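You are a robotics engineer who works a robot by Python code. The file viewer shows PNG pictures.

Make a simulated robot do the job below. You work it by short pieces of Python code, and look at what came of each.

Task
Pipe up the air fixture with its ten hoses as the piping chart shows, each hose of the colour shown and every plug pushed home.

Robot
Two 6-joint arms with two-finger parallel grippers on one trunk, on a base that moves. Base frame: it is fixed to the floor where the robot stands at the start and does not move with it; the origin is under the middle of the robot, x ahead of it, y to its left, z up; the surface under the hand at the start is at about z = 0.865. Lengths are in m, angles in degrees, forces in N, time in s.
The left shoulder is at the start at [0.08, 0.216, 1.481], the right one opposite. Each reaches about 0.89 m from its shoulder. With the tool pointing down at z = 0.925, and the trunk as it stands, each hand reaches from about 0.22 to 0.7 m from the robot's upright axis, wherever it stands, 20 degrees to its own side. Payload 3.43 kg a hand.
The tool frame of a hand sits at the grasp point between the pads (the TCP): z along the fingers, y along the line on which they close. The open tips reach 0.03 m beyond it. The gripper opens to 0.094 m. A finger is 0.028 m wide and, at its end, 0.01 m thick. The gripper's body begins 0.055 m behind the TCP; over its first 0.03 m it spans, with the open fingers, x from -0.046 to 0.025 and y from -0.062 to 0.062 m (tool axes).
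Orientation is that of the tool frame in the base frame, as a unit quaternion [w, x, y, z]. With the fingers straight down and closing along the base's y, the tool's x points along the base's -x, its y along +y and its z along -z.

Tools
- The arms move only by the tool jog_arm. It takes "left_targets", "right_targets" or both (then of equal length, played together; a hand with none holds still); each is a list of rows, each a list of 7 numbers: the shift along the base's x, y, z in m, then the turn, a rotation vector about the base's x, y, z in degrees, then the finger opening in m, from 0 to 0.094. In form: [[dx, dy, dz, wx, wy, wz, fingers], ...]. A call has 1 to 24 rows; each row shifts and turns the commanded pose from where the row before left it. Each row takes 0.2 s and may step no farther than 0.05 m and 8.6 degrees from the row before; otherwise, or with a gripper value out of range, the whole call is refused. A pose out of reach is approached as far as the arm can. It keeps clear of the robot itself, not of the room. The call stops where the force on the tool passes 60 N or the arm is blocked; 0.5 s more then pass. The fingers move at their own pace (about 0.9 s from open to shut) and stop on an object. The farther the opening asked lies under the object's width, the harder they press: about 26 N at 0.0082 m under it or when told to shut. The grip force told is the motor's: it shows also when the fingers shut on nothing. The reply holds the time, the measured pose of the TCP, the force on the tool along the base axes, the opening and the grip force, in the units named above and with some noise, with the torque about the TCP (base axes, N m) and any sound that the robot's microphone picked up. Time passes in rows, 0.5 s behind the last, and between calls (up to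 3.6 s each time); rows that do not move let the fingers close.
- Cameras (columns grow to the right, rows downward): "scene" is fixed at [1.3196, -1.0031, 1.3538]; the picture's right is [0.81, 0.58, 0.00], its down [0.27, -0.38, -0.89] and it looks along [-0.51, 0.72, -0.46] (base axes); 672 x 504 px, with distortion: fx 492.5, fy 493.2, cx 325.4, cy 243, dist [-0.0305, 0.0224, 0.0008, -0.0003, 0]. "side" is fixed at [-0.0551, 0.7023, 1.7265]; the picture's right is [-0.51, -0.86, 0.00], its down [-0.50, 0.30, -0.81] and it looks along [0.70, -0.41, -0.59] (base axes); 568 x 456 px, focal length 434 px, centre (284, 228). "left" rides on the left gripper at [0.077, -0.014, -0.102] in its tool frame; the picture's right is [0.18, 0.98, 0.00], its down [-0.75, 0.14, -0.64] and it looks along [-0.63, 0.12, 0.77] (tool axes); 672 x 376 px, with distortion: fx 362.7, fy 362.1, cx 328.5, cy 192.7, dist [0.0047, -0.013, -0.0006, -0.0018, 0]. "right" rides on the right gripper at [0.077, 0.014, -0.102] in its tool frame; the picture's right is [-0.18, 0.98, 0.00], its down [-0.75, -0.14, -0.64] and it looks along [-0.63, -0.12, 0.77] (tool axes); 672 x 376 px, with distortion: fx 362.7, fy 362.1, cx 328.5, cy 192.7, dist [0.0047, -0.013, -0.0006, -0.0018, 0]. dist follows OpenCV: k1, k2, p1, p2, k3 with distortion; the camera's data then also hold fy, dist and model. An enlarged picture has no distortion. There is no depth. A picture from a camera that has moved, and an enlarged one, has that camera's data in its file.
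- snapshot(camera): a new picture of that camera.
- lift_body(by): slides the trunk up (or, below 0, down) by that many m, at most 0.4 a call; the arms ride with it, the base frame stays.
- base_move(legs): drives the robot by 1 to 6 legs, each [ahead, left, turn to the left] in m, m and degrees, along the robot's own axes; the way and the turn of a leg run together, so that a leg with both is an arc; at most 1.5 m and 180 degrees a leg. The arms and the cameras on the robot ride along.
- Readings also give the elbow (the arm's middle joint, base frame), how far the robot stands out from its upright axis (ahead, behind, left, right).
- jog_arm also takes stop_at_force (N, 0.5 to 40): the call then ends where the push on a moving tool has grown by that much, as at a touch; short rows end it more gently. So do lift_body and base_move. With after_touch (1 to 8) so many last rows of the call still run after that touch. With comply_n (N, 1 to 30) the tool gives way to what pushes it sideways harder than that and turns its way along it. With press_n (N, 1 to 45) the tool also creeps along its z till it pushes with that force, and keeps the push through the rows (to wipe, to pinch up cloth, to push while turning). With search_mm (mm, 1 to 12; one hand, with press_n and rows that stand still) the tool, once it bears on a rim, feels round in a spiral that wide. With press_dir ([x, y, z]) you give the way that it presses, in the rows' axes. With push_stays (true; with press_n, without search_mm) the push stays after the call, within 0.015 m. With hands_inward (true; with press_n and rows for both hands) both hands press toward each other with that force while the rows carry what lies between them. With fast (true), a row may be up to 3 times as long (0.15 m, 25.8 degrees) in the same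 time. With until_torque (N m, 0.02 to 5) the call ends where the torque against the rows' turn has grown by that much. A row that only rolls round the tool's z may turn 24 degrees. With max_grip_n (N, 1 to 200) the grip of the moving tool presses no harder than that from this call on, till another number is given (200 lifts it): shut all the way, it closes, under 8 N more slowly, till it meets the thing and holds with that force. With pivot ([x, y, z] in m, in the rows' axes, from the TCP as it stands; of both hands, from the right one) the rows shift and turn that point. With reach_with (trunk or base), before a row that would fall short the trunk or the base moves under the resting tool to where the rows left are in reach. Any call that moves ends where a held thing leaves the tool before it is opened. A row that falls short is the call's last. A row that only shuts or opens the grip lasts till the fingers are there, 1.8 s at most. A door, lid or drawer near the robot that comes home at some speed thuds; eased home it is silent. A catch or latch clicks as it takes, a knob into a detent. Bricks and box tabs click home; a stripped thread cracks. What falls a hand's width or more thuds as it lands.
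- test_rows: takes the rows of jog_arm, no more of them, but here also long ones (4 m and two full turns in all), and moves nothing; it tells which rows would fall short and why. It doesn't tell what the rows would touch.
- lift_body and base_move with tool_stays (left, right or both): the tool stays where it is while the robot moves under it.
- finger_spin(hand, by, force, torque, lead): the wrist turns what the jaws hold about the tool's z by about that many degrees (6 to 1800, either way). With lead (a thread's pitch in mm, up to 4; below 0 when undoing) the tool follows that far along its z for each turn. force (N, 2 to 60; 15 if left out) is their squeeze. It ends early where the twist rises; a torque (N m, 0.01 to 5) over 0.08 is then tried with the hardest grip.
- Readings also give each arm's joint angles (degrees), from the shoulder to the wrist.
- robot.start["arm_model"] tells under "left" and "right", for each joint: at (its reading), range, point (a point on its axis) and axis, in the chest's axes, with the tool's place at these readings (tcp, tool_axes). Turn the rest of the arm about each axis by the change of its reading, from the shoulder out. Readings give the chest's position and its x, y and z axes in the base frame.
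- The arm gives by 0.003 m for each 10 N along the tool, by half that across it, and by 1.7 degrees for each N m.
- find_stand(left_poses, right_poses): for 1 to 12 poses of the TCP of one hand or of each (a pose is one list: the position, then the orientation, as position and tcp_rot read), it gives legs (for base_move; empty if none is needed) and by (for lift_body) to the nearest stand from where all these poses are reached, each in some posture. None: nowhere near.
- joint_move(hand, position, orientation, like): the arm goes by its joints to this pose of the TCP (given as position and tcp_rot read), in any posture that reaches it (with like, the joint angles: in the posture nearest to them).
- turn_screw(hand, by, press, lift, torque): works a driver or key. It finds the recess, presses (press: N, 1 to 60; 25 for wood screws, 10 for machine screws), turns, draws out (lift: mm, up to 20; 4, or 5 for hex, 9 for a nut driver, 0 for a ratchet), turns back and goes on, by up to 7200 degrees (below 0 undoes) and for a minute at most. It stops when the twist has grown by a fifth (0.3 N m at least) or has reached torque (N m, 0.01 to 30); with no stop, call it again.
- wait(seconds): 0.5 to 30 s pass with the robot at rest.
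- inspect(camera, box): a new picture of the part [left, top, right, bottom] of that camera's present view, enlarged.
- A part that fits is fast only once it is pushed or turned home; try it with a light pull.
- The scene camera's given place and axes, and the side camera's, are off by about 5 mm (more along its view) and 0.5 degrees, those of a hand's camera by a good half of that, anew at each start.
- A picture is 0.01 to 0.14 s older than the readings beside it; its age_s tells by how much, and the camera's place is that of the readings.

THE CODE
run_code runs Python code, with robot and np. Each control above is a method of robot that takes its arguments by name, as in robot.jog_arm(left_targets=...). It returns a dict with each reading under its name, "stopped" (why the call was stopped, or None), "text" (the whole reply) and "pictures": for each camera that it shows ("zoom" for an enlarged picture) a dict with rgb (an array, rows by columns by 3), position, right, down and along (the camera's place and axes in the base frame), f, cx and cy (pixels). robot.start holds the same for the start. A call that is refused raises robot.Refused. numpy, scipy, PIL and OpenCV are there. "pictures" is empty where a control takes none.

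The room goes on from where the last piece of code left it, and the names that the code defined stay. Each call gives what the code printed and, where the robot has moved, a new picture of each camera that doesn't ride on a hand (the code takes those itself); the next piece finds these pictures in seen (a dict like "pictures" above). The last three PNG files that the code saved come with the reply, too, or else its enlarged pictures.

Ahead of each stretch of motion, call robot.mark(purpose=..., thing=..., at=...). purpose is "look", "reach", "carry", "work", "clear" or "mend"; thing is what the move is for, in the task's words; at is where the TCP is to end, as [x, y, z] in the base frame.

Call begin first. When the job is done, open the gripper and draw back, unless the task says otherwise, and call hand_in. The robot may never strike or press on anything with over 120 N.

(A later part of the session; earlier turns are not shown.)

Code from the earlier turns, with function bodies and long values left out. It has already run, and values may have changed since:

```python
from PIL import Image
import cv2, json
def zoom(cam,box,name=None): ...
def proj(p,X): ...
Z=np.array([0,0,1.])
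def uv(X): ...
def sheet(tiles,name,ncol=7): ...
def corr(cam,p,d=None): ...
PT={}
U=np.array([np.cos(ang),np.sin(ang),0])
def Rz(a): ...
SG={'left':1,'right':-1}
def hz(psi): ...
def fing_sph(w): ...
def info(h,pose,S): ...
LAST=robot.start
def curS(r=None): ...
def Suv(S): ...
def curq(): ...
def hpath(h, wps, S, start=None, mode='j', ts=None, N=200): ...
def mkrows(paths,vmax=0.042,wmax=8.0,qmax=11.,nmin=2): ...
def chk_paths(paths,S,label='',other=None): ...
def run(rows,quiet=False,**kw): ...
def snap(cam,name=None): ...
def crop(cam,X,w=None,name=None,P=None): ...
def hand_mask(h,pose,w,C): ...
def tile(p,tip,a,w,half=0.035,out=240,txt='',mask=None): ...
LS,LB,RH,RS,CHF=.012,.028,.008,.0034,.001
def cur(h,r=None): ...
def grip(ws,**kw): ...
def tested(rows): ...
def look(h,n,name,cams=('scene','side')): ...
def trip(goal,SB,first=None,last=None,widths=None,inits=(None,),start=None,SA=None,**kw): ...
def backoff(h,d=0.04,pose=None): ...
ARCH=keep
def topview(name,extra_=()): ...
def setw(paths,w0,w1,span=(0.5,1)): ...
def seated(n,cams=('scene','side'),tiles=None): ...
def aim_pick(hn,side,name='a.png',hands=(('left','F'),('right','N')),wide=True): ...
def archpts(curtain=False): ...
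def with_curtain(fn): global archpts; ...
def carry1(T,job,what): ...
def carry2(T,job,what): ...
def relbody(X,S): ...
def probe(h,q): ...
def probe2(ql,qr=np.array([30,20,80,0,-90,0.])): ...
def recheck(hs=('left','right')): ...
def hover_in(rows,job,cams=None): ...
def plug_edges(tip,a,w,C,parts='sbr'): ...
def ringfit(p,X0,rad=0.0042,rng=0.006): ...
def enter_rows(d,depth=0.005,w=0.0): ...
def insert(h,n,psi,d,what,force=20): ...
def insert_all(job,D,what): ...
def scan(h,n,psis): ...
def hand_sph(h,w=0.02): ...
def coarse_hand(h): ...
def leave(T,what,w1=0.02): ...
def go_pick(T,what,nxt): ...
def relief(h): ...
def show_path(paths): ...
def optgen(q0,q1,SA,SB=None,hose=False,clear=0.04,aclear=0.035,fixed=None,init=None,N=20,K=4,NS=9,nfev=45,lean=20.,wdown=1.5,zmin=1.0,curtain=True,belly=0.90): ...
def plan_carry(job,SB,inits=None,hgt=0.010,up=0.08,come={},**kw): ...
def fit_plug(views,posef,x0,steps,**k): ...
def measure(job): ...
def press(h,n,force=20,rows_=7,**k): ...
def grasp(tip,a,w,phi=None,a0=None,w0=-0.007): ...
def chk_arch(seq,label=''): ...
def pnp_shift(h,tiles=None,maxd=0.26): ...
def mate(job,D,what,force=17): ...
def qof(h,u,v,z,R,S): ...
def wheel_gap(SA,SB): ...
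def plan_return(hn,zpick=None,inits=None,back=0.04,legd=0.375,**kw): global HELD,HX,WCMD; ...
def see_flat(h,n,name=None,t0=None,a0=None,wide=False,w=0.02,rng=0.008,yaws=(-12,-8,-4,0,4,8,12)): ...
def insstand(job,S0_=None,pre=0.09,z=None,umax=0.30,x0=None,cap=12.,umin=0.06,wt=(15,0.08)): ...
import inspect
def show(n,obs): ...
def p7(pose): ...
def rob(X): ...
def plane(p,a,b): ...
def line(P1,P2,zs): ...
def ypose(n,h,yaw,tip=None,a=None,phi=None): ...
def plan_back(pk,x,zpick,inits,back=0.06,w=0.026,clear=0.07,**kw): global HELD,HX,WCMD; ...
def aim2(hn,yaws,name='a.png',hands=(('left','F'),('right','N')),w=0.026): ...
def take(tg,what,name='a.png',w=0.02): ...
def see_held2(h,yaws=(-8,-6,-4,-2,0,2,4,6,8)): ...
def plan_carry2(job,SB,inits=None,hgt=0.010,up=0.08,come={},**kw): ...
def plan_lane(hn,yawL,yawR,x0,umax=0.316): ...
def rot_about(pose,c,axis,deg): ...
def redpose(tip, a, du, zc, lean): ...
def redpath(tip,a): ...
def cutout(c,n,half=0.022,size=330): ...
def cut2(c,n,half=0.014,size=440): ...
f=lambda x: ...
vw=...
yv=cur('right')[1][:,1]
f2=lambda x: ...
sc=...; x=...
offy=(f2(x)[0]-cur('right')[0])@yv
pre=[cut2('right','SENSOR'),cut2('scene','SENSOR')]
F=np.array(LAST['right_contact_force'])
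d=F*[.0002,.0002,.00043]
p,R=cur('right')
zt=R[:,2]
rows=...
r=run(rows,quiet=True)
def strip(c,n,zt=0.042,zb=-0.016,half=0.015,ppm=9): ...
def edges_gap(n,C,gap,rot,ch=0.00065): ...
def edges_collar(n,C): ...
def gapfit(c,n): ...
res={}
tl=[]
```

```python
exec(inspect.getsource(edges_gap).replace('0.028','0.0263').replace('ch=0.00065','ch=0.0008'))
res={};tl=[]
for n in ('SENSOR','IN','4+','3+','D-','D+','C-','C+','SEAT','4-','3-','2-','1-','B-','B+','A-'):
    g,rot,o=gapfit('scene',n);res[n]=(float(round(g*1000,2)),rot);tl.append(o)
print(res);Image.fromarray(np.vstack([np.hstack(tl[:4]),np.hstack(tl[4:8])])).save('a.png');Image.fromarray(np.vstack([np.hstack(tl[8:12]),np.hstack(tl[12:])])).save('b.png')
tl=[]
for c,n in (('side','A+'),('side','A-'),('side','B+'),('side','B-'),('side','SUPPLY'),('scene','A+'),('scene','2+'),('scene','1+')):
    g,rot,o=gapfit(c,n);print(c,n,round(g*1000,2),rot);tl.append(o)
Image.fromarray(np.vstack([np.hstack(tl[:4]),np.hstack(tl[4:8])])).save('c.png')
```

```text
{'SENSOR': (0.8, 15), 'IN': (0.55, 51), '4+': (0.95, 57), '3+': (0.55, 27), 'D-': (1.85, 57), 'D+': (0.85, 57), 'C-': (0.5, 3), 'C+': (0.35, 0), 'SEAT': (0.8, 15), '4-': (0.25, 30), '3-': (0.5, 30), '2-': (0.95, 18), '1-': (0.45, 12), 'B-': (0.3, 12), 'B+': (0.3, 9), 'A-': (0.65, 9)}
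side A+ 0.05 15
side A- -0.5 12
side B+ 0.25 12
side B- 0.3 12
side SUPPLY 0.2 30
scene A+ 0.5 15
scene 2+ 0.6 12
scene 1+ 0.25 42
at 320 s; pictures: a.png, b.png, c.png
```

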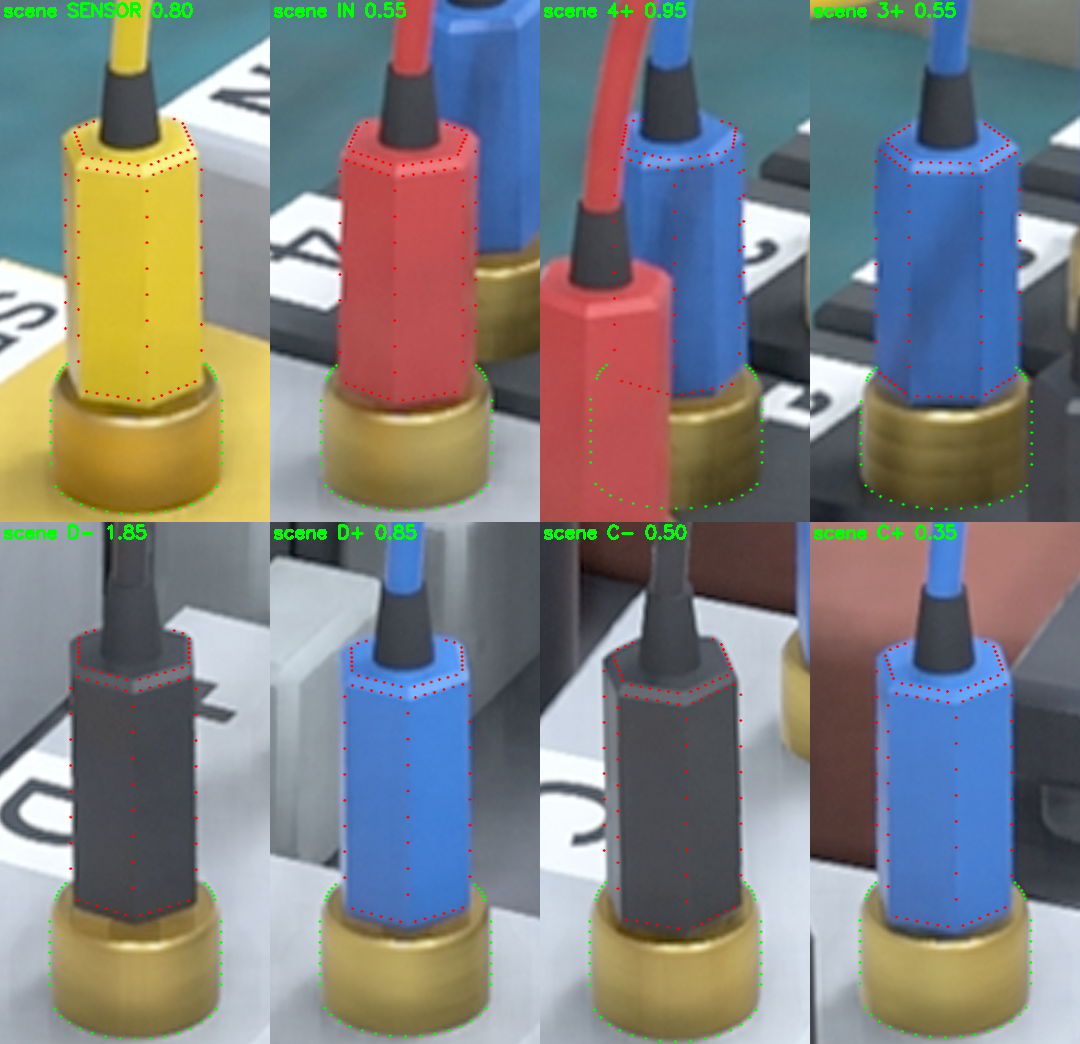

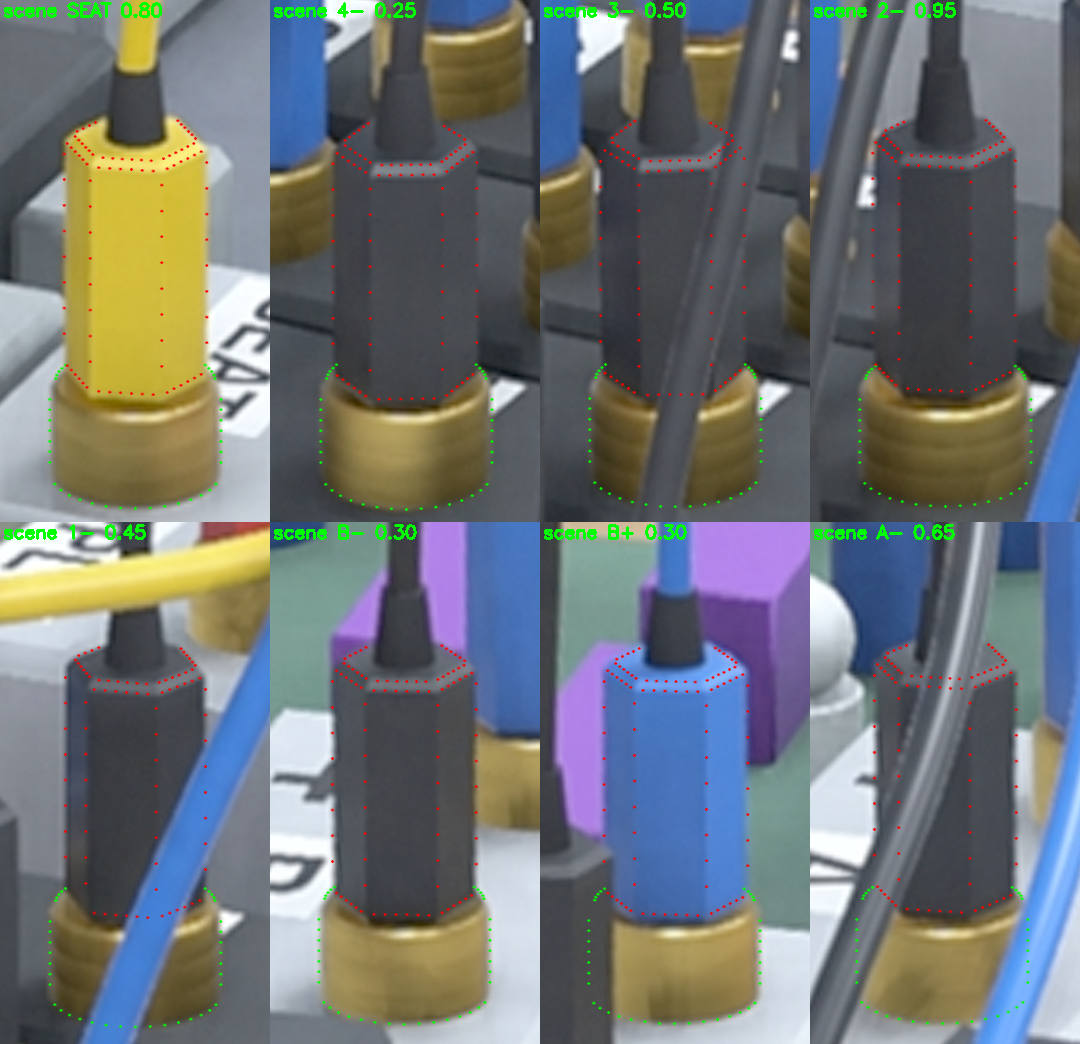

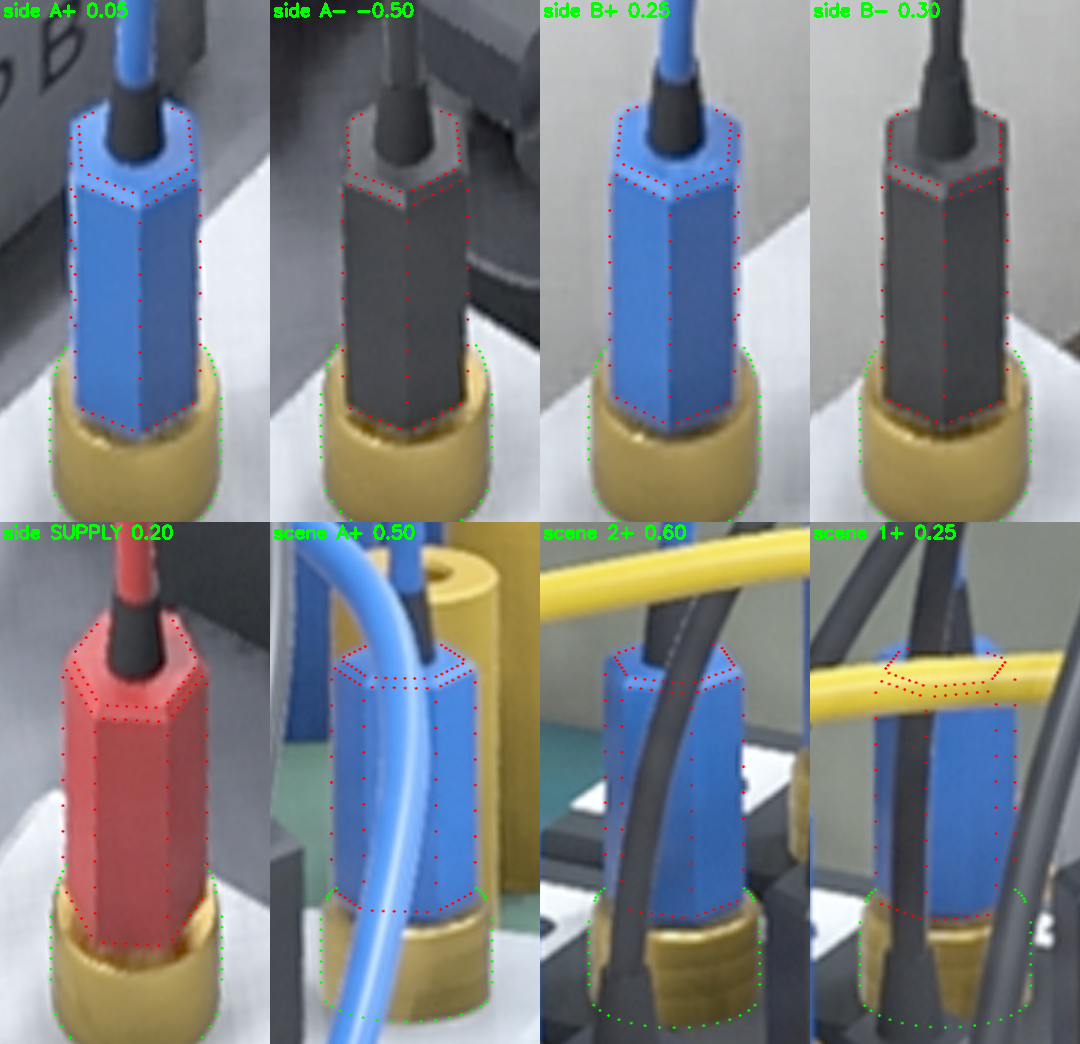

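```python
S=curS();print(np.round(Suv(S),3))
def repose(n,ps,phi,hgt=-0.008): return grasp(PT[n]+Z*hgt,-Z,-hz(ps),phi)
for phi in (47,55):
    for ps in (27,35,45,57):
        p=repose('D-',ps,phi);P,r=hand_sph('right');F,fr=fing_sph(0.028);P=np.vstack([P,F])@p[1].T+p[0];r=np.r_[r,fr]
        o={k:round(float(np.min(np.linalg.norm(P[:,None]-A[None],axis=2)-r[:,None]-np.where(A[:,2]<0.942,0.008,0.002))),3) for k,A in ARCH.items()}
        print(phi,ps,info('right',p,S),'|',info('right',p,(S[0],S[1],S[2],S[3]-0.05)),{k:v for k,v in o.items() if v<0.04})
print(np.round(uv(cur('left')[0]),3),np.round(uv(cur('right')[0]),3))
```

```text
[  0.071  -0.085 -10.176   1.458]
47 27 [ 18  28  57  43 -61 -69] m=35 env front 0.044 body 0.117 | [ 18  26  68  40 -69 -62] m=46 env front 0.044 body 0.116 {'y': 0.016, 'b2': 0.031, 'k2': 0.006}
47 35 [ 20  33  48  47 -65 -79] m=26 env front 0.056 body 0.119 | [ 20  30  61  44 -73 -71] m=39 env front 0.056 body 0.118 {'y': 0.024, 'b2': 0.033, 'k2': 0.006}
47 45 [ 21  42  31  50 -68 -93] m=9 env front 0.058 body 0.123 | [ 21  37  50  47 -77 -83] m=28 env front 0.058 body 0.121 {'y': 0.035, 'b2': 0.036, 'k2': 0.006}
47 57 unreach | [  21   50   25   48  -79 -100] m=3 env front 0.063 body 0.126 {'b2': 0.039, 'k2': 0.006}
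55 27 [ 20  27  54  54 -58 -79] m=32 env front 0.031 body 0.117 | [ 20  25  66  50 -64 -69] m=44 env front 0.031 body 0.116 {'y': 0.019, 'b2': 0.031, 'k2': 0.006}
55 35 [ 22  33  44  57 -63 -88] m=22 env front 0.046 body 0.120 | [ 22  29  58  53 -70 -78] m=36 env front 0.046 body 0.118 {'y': 0.027, 'b2': 0.033, 'k2': 0.006}
55 45 unreach | [ 23  37  45  56 -75 -90] m=23 env front 0.048 body 0.122 {'b2': 0.035, 'k2': 0.006}
55 57 unreach | unreach {'b2': 0.039, 'k2': 0.006}
[ 0.471 -0.044  1.039] [ 0.533 -0.474  0.972]
at 320 s; pictures: none, as the robot has not moved
```

```python
gD=repose('D-',38,47,-0.0075);print(info('right',gD,S))
T=trip({'right':gD},None,last={'right':backoff('right',0.04,gD)},clear=0.035,aclear=0.035,inits=[{'right':np.array([32,15,80,42,-70,-70.])}])
setw(T['A'],0.024,0.028);rows=mkrows(T['A'],vmax=0.03);tested(rows)
P_=T['A']['right'];topview('a.png',[(np.vstack([hand_sph('right')[0],fing_sph(0.028)[0]])@P_['R'][i].T+P_['p'][i],np.r_[hand_sph('right')[1],fing_sph(0.028)[1]]) for i in (0,len(P_['p'])//2,-1)])
```

```text
[ 20  35  44  48 -67 -83] m=22 env front 0.057 body 0.120
cost 0.26
arms left arm 0.182 pegs@0.0; left fing 0.105 pegs@0.0; left body 0.104 @0.0; left marg 14.812 @0.0; right arm 0.057 front@1.0; right fing 0.004 CD@1.0; right body 0.103 @0.0; right marg 22.450 @1.0 | hands 0.233@0.0 | span 0.433..0.497
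   arches  right y 0.030@0.08; right k2 0.017@0.8; right k2 0.004@1.0
right [[0.557, -0.468, 0.931], [0.575, -0.504, 0.937], [0.615, -0.514, 0.94], [0.658, -0.506, 0.938], [0.69, -0.496, 0.932], [0.706, -0.486, 0.919], [0.717, -0.477, 0.905]] axis [ 0.  0. -1.]
rows 9 every row is in reach
at 320 s; pictures: scene, side, a.png
```

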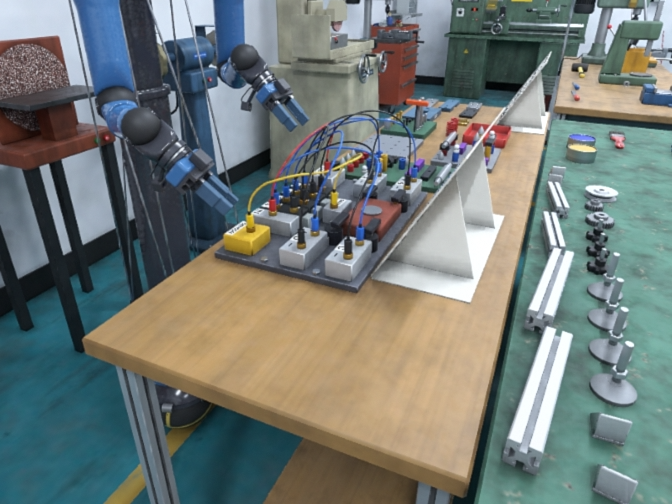

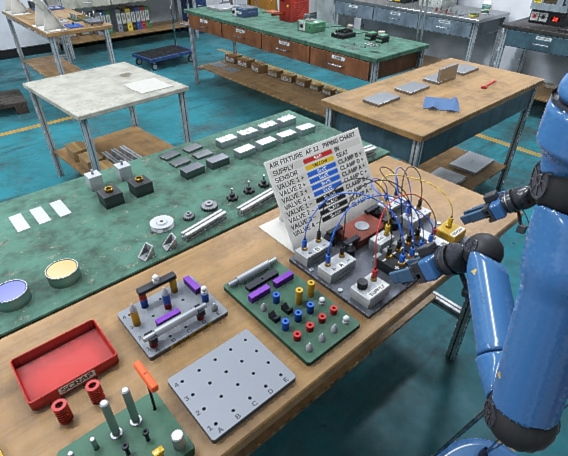

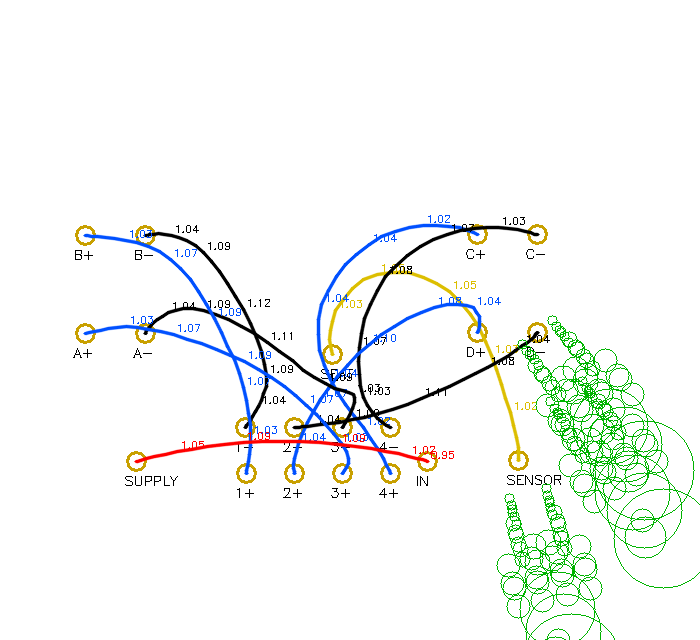

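```python
robot.mark(purpose='reach',thing='black hose plug at D-, which stands 1.3 mm proud',at=[float(a) for a in gD[0]])
r=run(rows,quiet=True);print(r['stopped'],r['right_contact_force'],r['right_width'],np.round(uv(cur('right')[0]-gD[0])*1000,1))
n='D-';vw=[(corr('right',crop('right',PT[n]+Z*0.015,200)),hand_mask('right',cur('right'),0.03,corr('right',snap('right'))['position']))]
yv=cur('right')[1][:,1]
f2=lambda x:(PT[n]+yv*x[0]+Z*(x[1]-LS),-Z,Rz(57)@U)
x,sc=fit_plug(vw,f2,np.zeros(2),[np.arange(-4,4.1)*0.0008,np.arange(-2,4)*0.0008],parts='b',prior=[.01,.01],rng_m=0.0008)
offy=(f2(x)[0]-cur('right')[0])@yv;print(np.round(x*1000,1),round(sc,1),'plug off the jaws middle',round(offy*1000,1))
pre=[cut2('right',n),cut2('scene',n)]
sheet(look('right',n,None)+[tile(vw[0][0],*f2(x),0.03,330,n,vw[0][1])]+[cv2.resize(t,(330,330)) for t in pre],'a.png',3)
```

```text
None [0.7, -0.6, 0.5] 0.0278 [0.3 2.5 2.5]
[0.5 1.6] 20.7 plug off the jaws middle -1.1
at 322 s; pictures: scene, side, a.png
```

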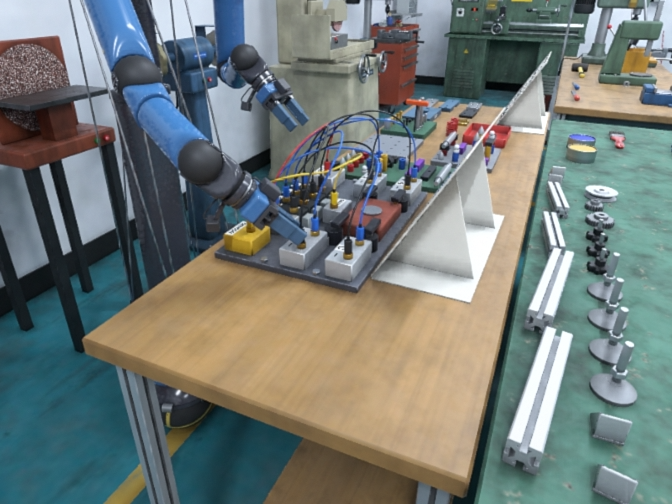

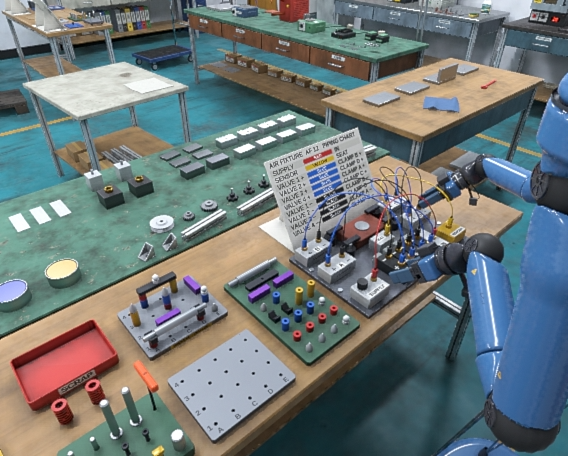

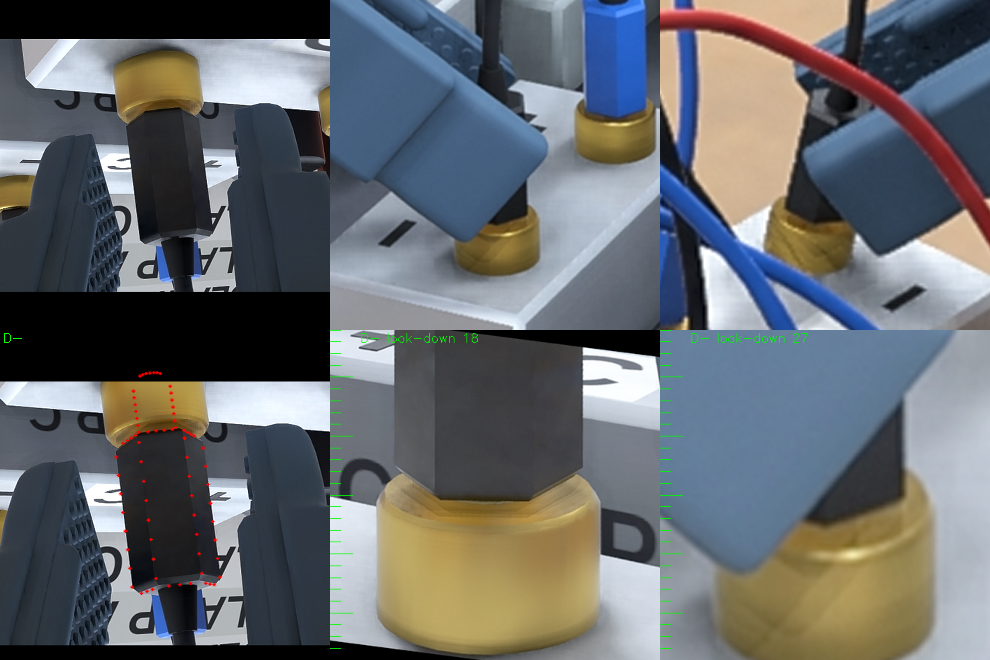

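```python
robot.mark(purpose='work',thing='black hose plug into D-',at=[float(a) for a in cur('right')[0]+yv*offy-Z*0.003])
r=run({'right':[list(yv*offy-Z*0.0015)+[0,0,0,0.0],[0,0,0,0,0,0,0.0]]},quiet=True);print(r['right_width'],r['right_grasp_force'],r['right_contact_force'])
if r['right_grasp_force']<20: r=grip({'right':0.0},quiet=True);print(r['right_width'],r['right_grasp_force'],r['right_contact_force'])
press('right','D-',20,5)
sheet([pre[0],cut2('right','D-'),cut2('right','D+')],'a.png',3)
```

```text
0.0146 26.0 [0.4, 2.5, 3.2]
right D- pressed: sank -1.4 F [-1.6, 1.8, 19.0] [] None
at 324 s; pictures: scene, side, a.png
```

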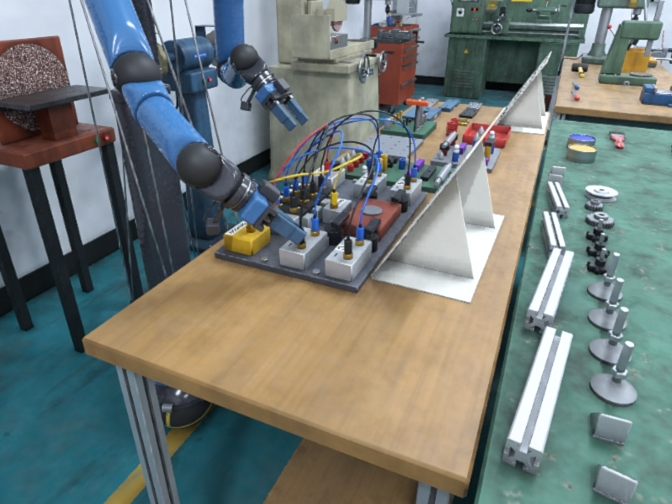

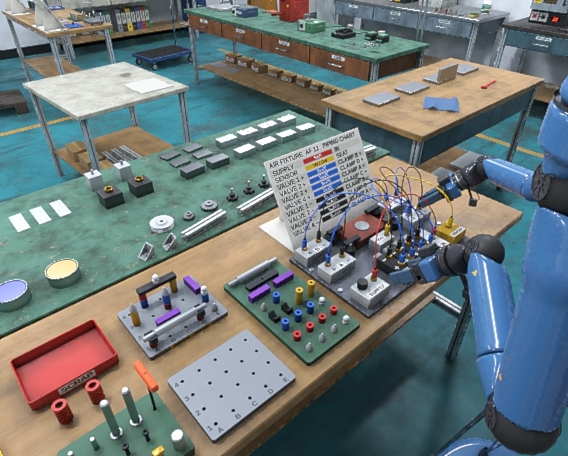

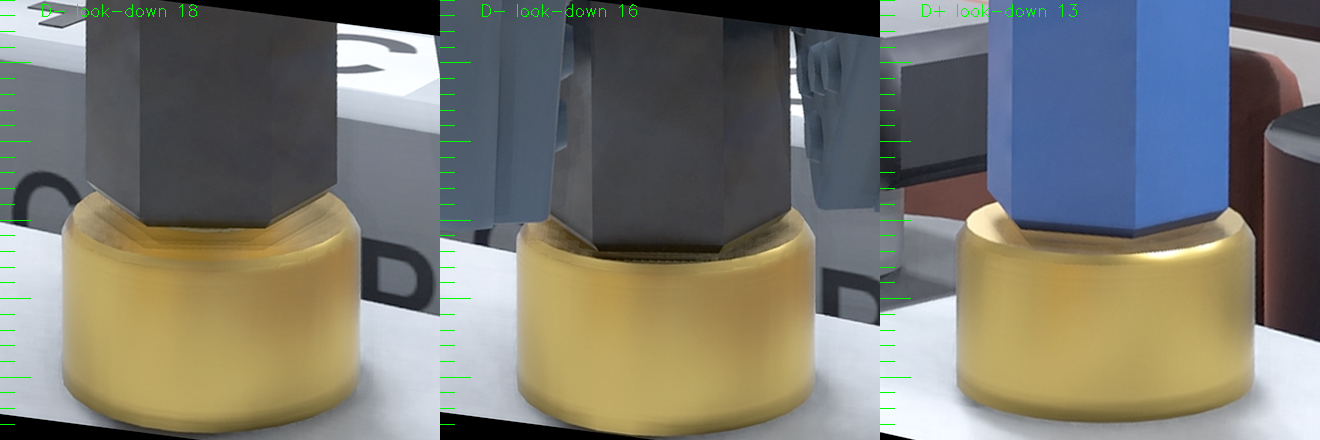

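```python
S=curS();F=np.array(LAST['right_contact_force']);d=F*[.0002,.0002,.0004]
p,R=cur('right');zt=R[:,2]
paths={'right':hpath('right',[(p-zt*0.045,R,0.026),(p-zt*0.10-U*0.02,R,0.045),(p-zt*0.15-U*0.06,R,0.065)],S,start=(p,R,0.026),mode='c',ts=[0,.25,.6,1])}
chk_paths(paths,S,'retreat',other=curq());rows=mkrows(paths,vmax=0.035);print(np.round(uv(paths['right']['p'][-1]),3),np.round(paths['right']['q'][-1]))
if tested(rows):
    robot.mark(purpose='clear',thing='black hose plug at D-',at=[float(a) for a in paths['right']['p'][-1]])
    rows={'right':[list(d*0.6)+[0,0,0,0.],list(d*0.4)+[0,0,0,0.],[0,0,0,0,0,0,0.026]]+rows['right']}
    r=run(rows,quiet=True);print(r['stopped'],r['left_contact_force'],r['right_contact_force'],r['left_width'],r['right_width'],[l for l in r['text'].split('\n') if 'heard' in l])
a=zoom('scene',[205,95,435,268],'a.png');b=zoom('side',[280,140,480,300],'b.png');zoom('side',[255,120,385,224],'c.png')
```

```text
retreat left arm 0.181 pegs@0.0; left fing 0.103 pegs@0.0; left body 0.103 @0.0; left marg 14.900 @0.0; right arm 0.055 front@0.0; right fing 0.004 CD@0.0; right body 0.116 @1.0; right marg 17.824 @1.0 | hands 0.261@0.08 | span 0.498..0.510
   arches  right k2 0.005@0.0; right k2 0.023@0.2
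[ 0.551 -0.56   1.046] [ 37.  19.  87.  48. -97. -75.]
rows 8 every row is in reach
None [-0.7, 0.4, -0.8] [-0.7, -0.2, 0.0] 0.0603 0.0674 []
at 328 s; pictures: scene, side, a.png, b.png, c.png
```

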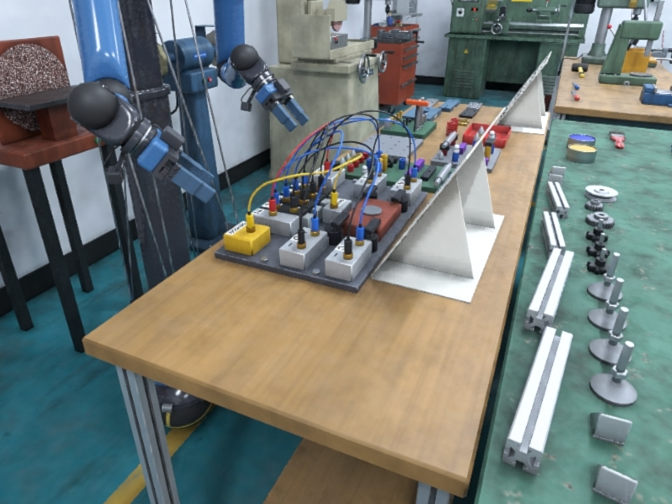

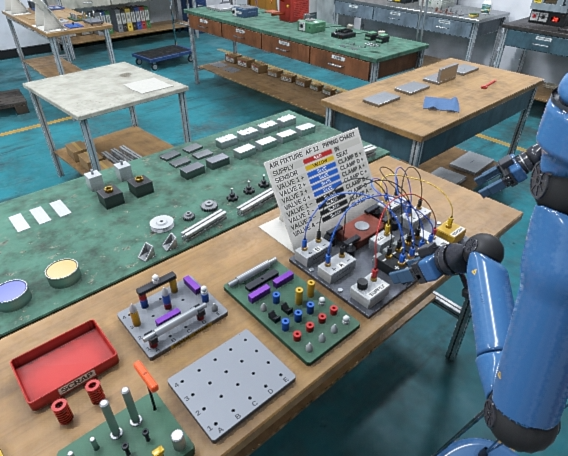

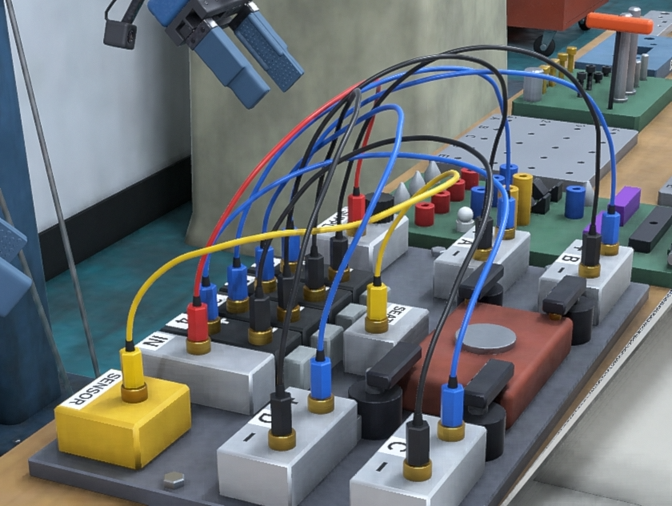

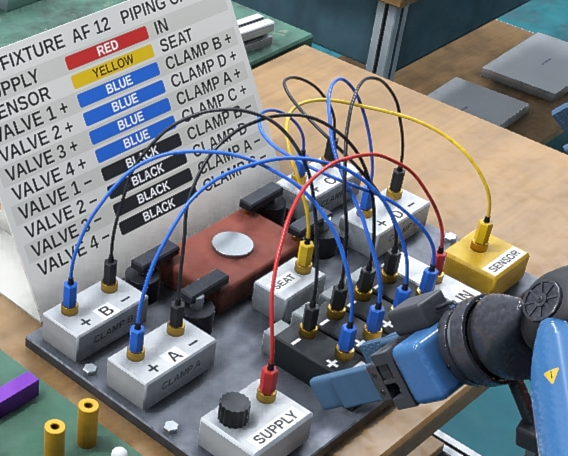

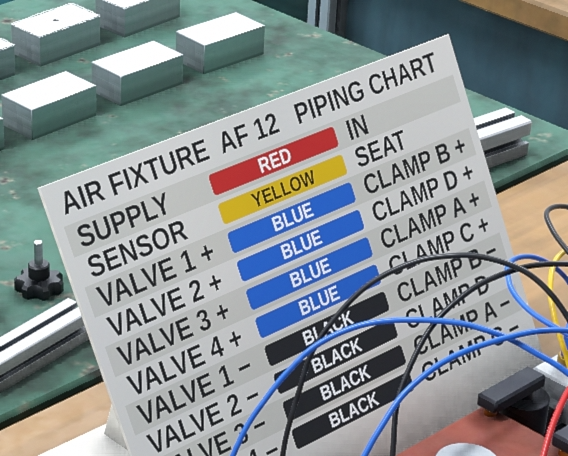

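```python
res={};tl=[]
for c,n in [('scene',n) for n in ('SENSOR','IN','4+','3+','2+','D-','D+','C-','C+','SEAT','4-','3-','2-','1-')]+[('side',n) for n in ('1+','B-','B+','A-','A+','SUPPLY')]:
    g,rot,o=gapfit(c,n);res[n]=float(round(g*1000,2));t=strip(c,n)[0];t=np.clip((t/255.)**0.75*255,0,255).astype(np.uint8);cv2.putText(t,n,(3,24),0,0.9,(0,255,0),2);tl.append(cv2.resize(t,(135,261),interpolation=cv2.INTER_AREA))
print(res);Image.fromarray(np.vstack([np.hstack(tl[:10]),np.hstack(tl[10:])])).save('a.png')
for c,nm in (('scene','b.png'),('side','c.png')):
    A0=robot.start['pictures'][c]['rgb'].astype(float);A1_=snap(c)['rgb'].astype(float);d=np.abs(cv2.GaussianBlur(A0,(0,0),1)-cv2.GaussianBlur(A1_,(0,0),1)).max(2)
    Image.fromarray(np.hstack([A0.astype(np.uint8),np.repeat(np.clip(d*4,0,255)[...,None],3,2).astype(np.uint8)])).save(nm)
```

```text
{'SENSOR': 0.85, 'IN': 0.6, '4+': 0.95, '3+': 0.55, '2+': 0.6, 'D-': 0.65, 'D+': 0.85, 'C-': 0.45, 'C+': 0.35, 'SEAT': 0.8, '4-': 0.25, '3-': 0.5, '2-': 0.8, '1-': 0.45, '1+': 0.65, 'B-': 0.3, 'B+': 0.1, 'A-': -0.5, 'A+': 0.05, 'SUPPLY': 0.2}
at 328 s; pictures: a.png, b.png, c.png
```

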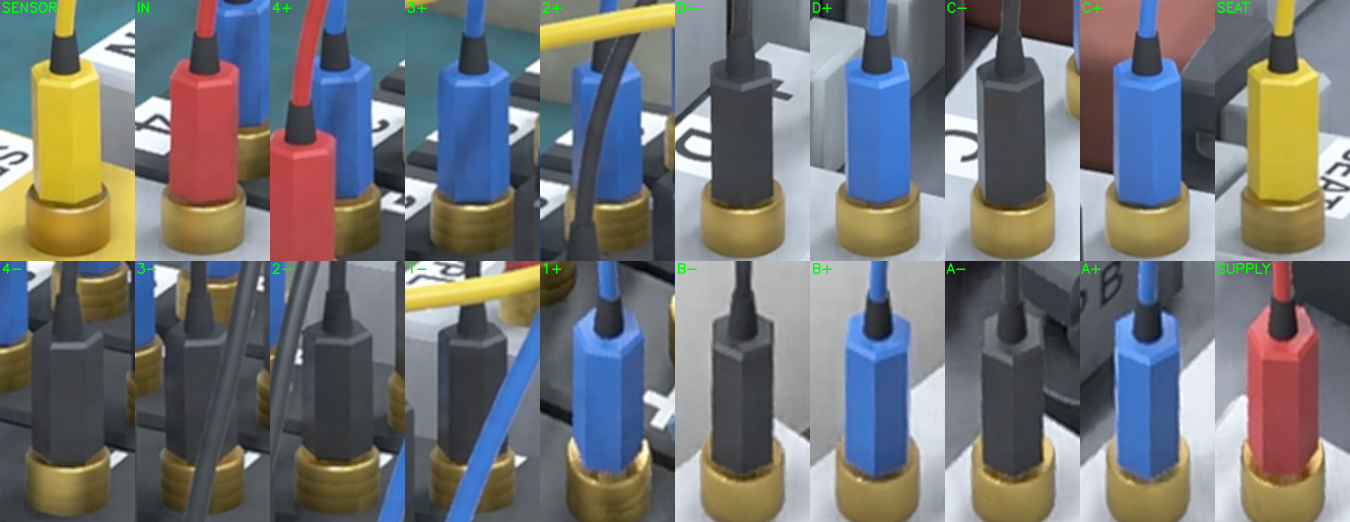

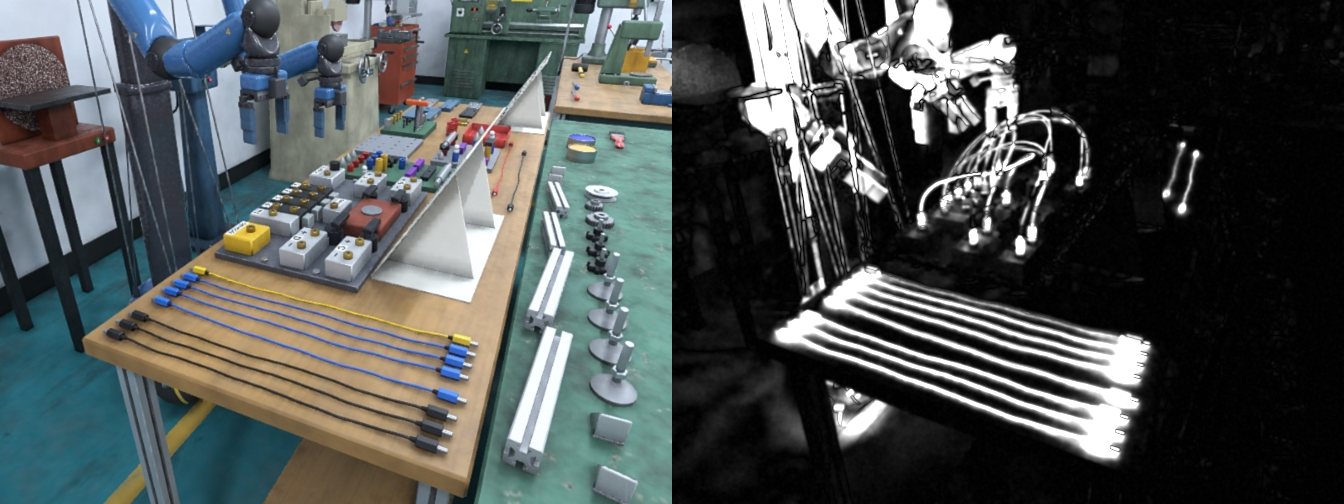

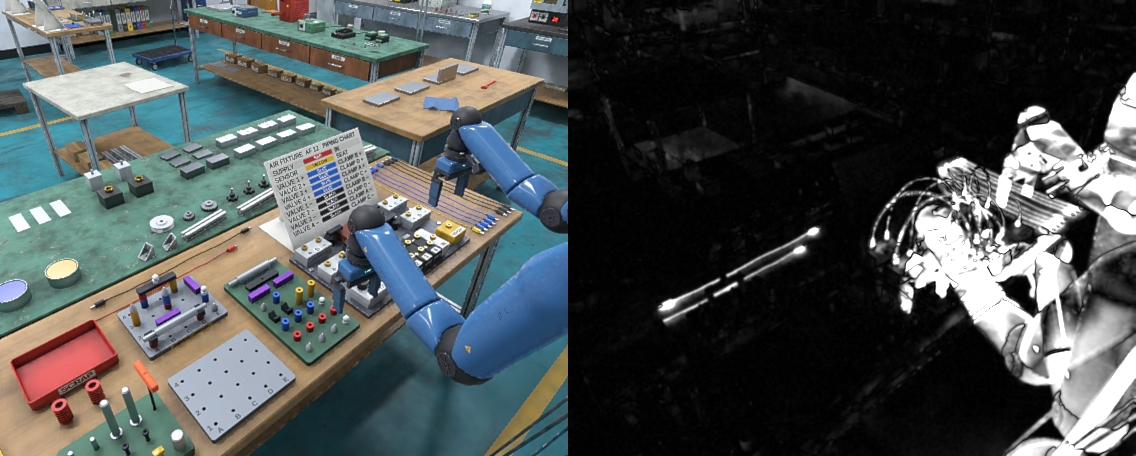

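Request:
hand_in()

```text
Handed in.
```

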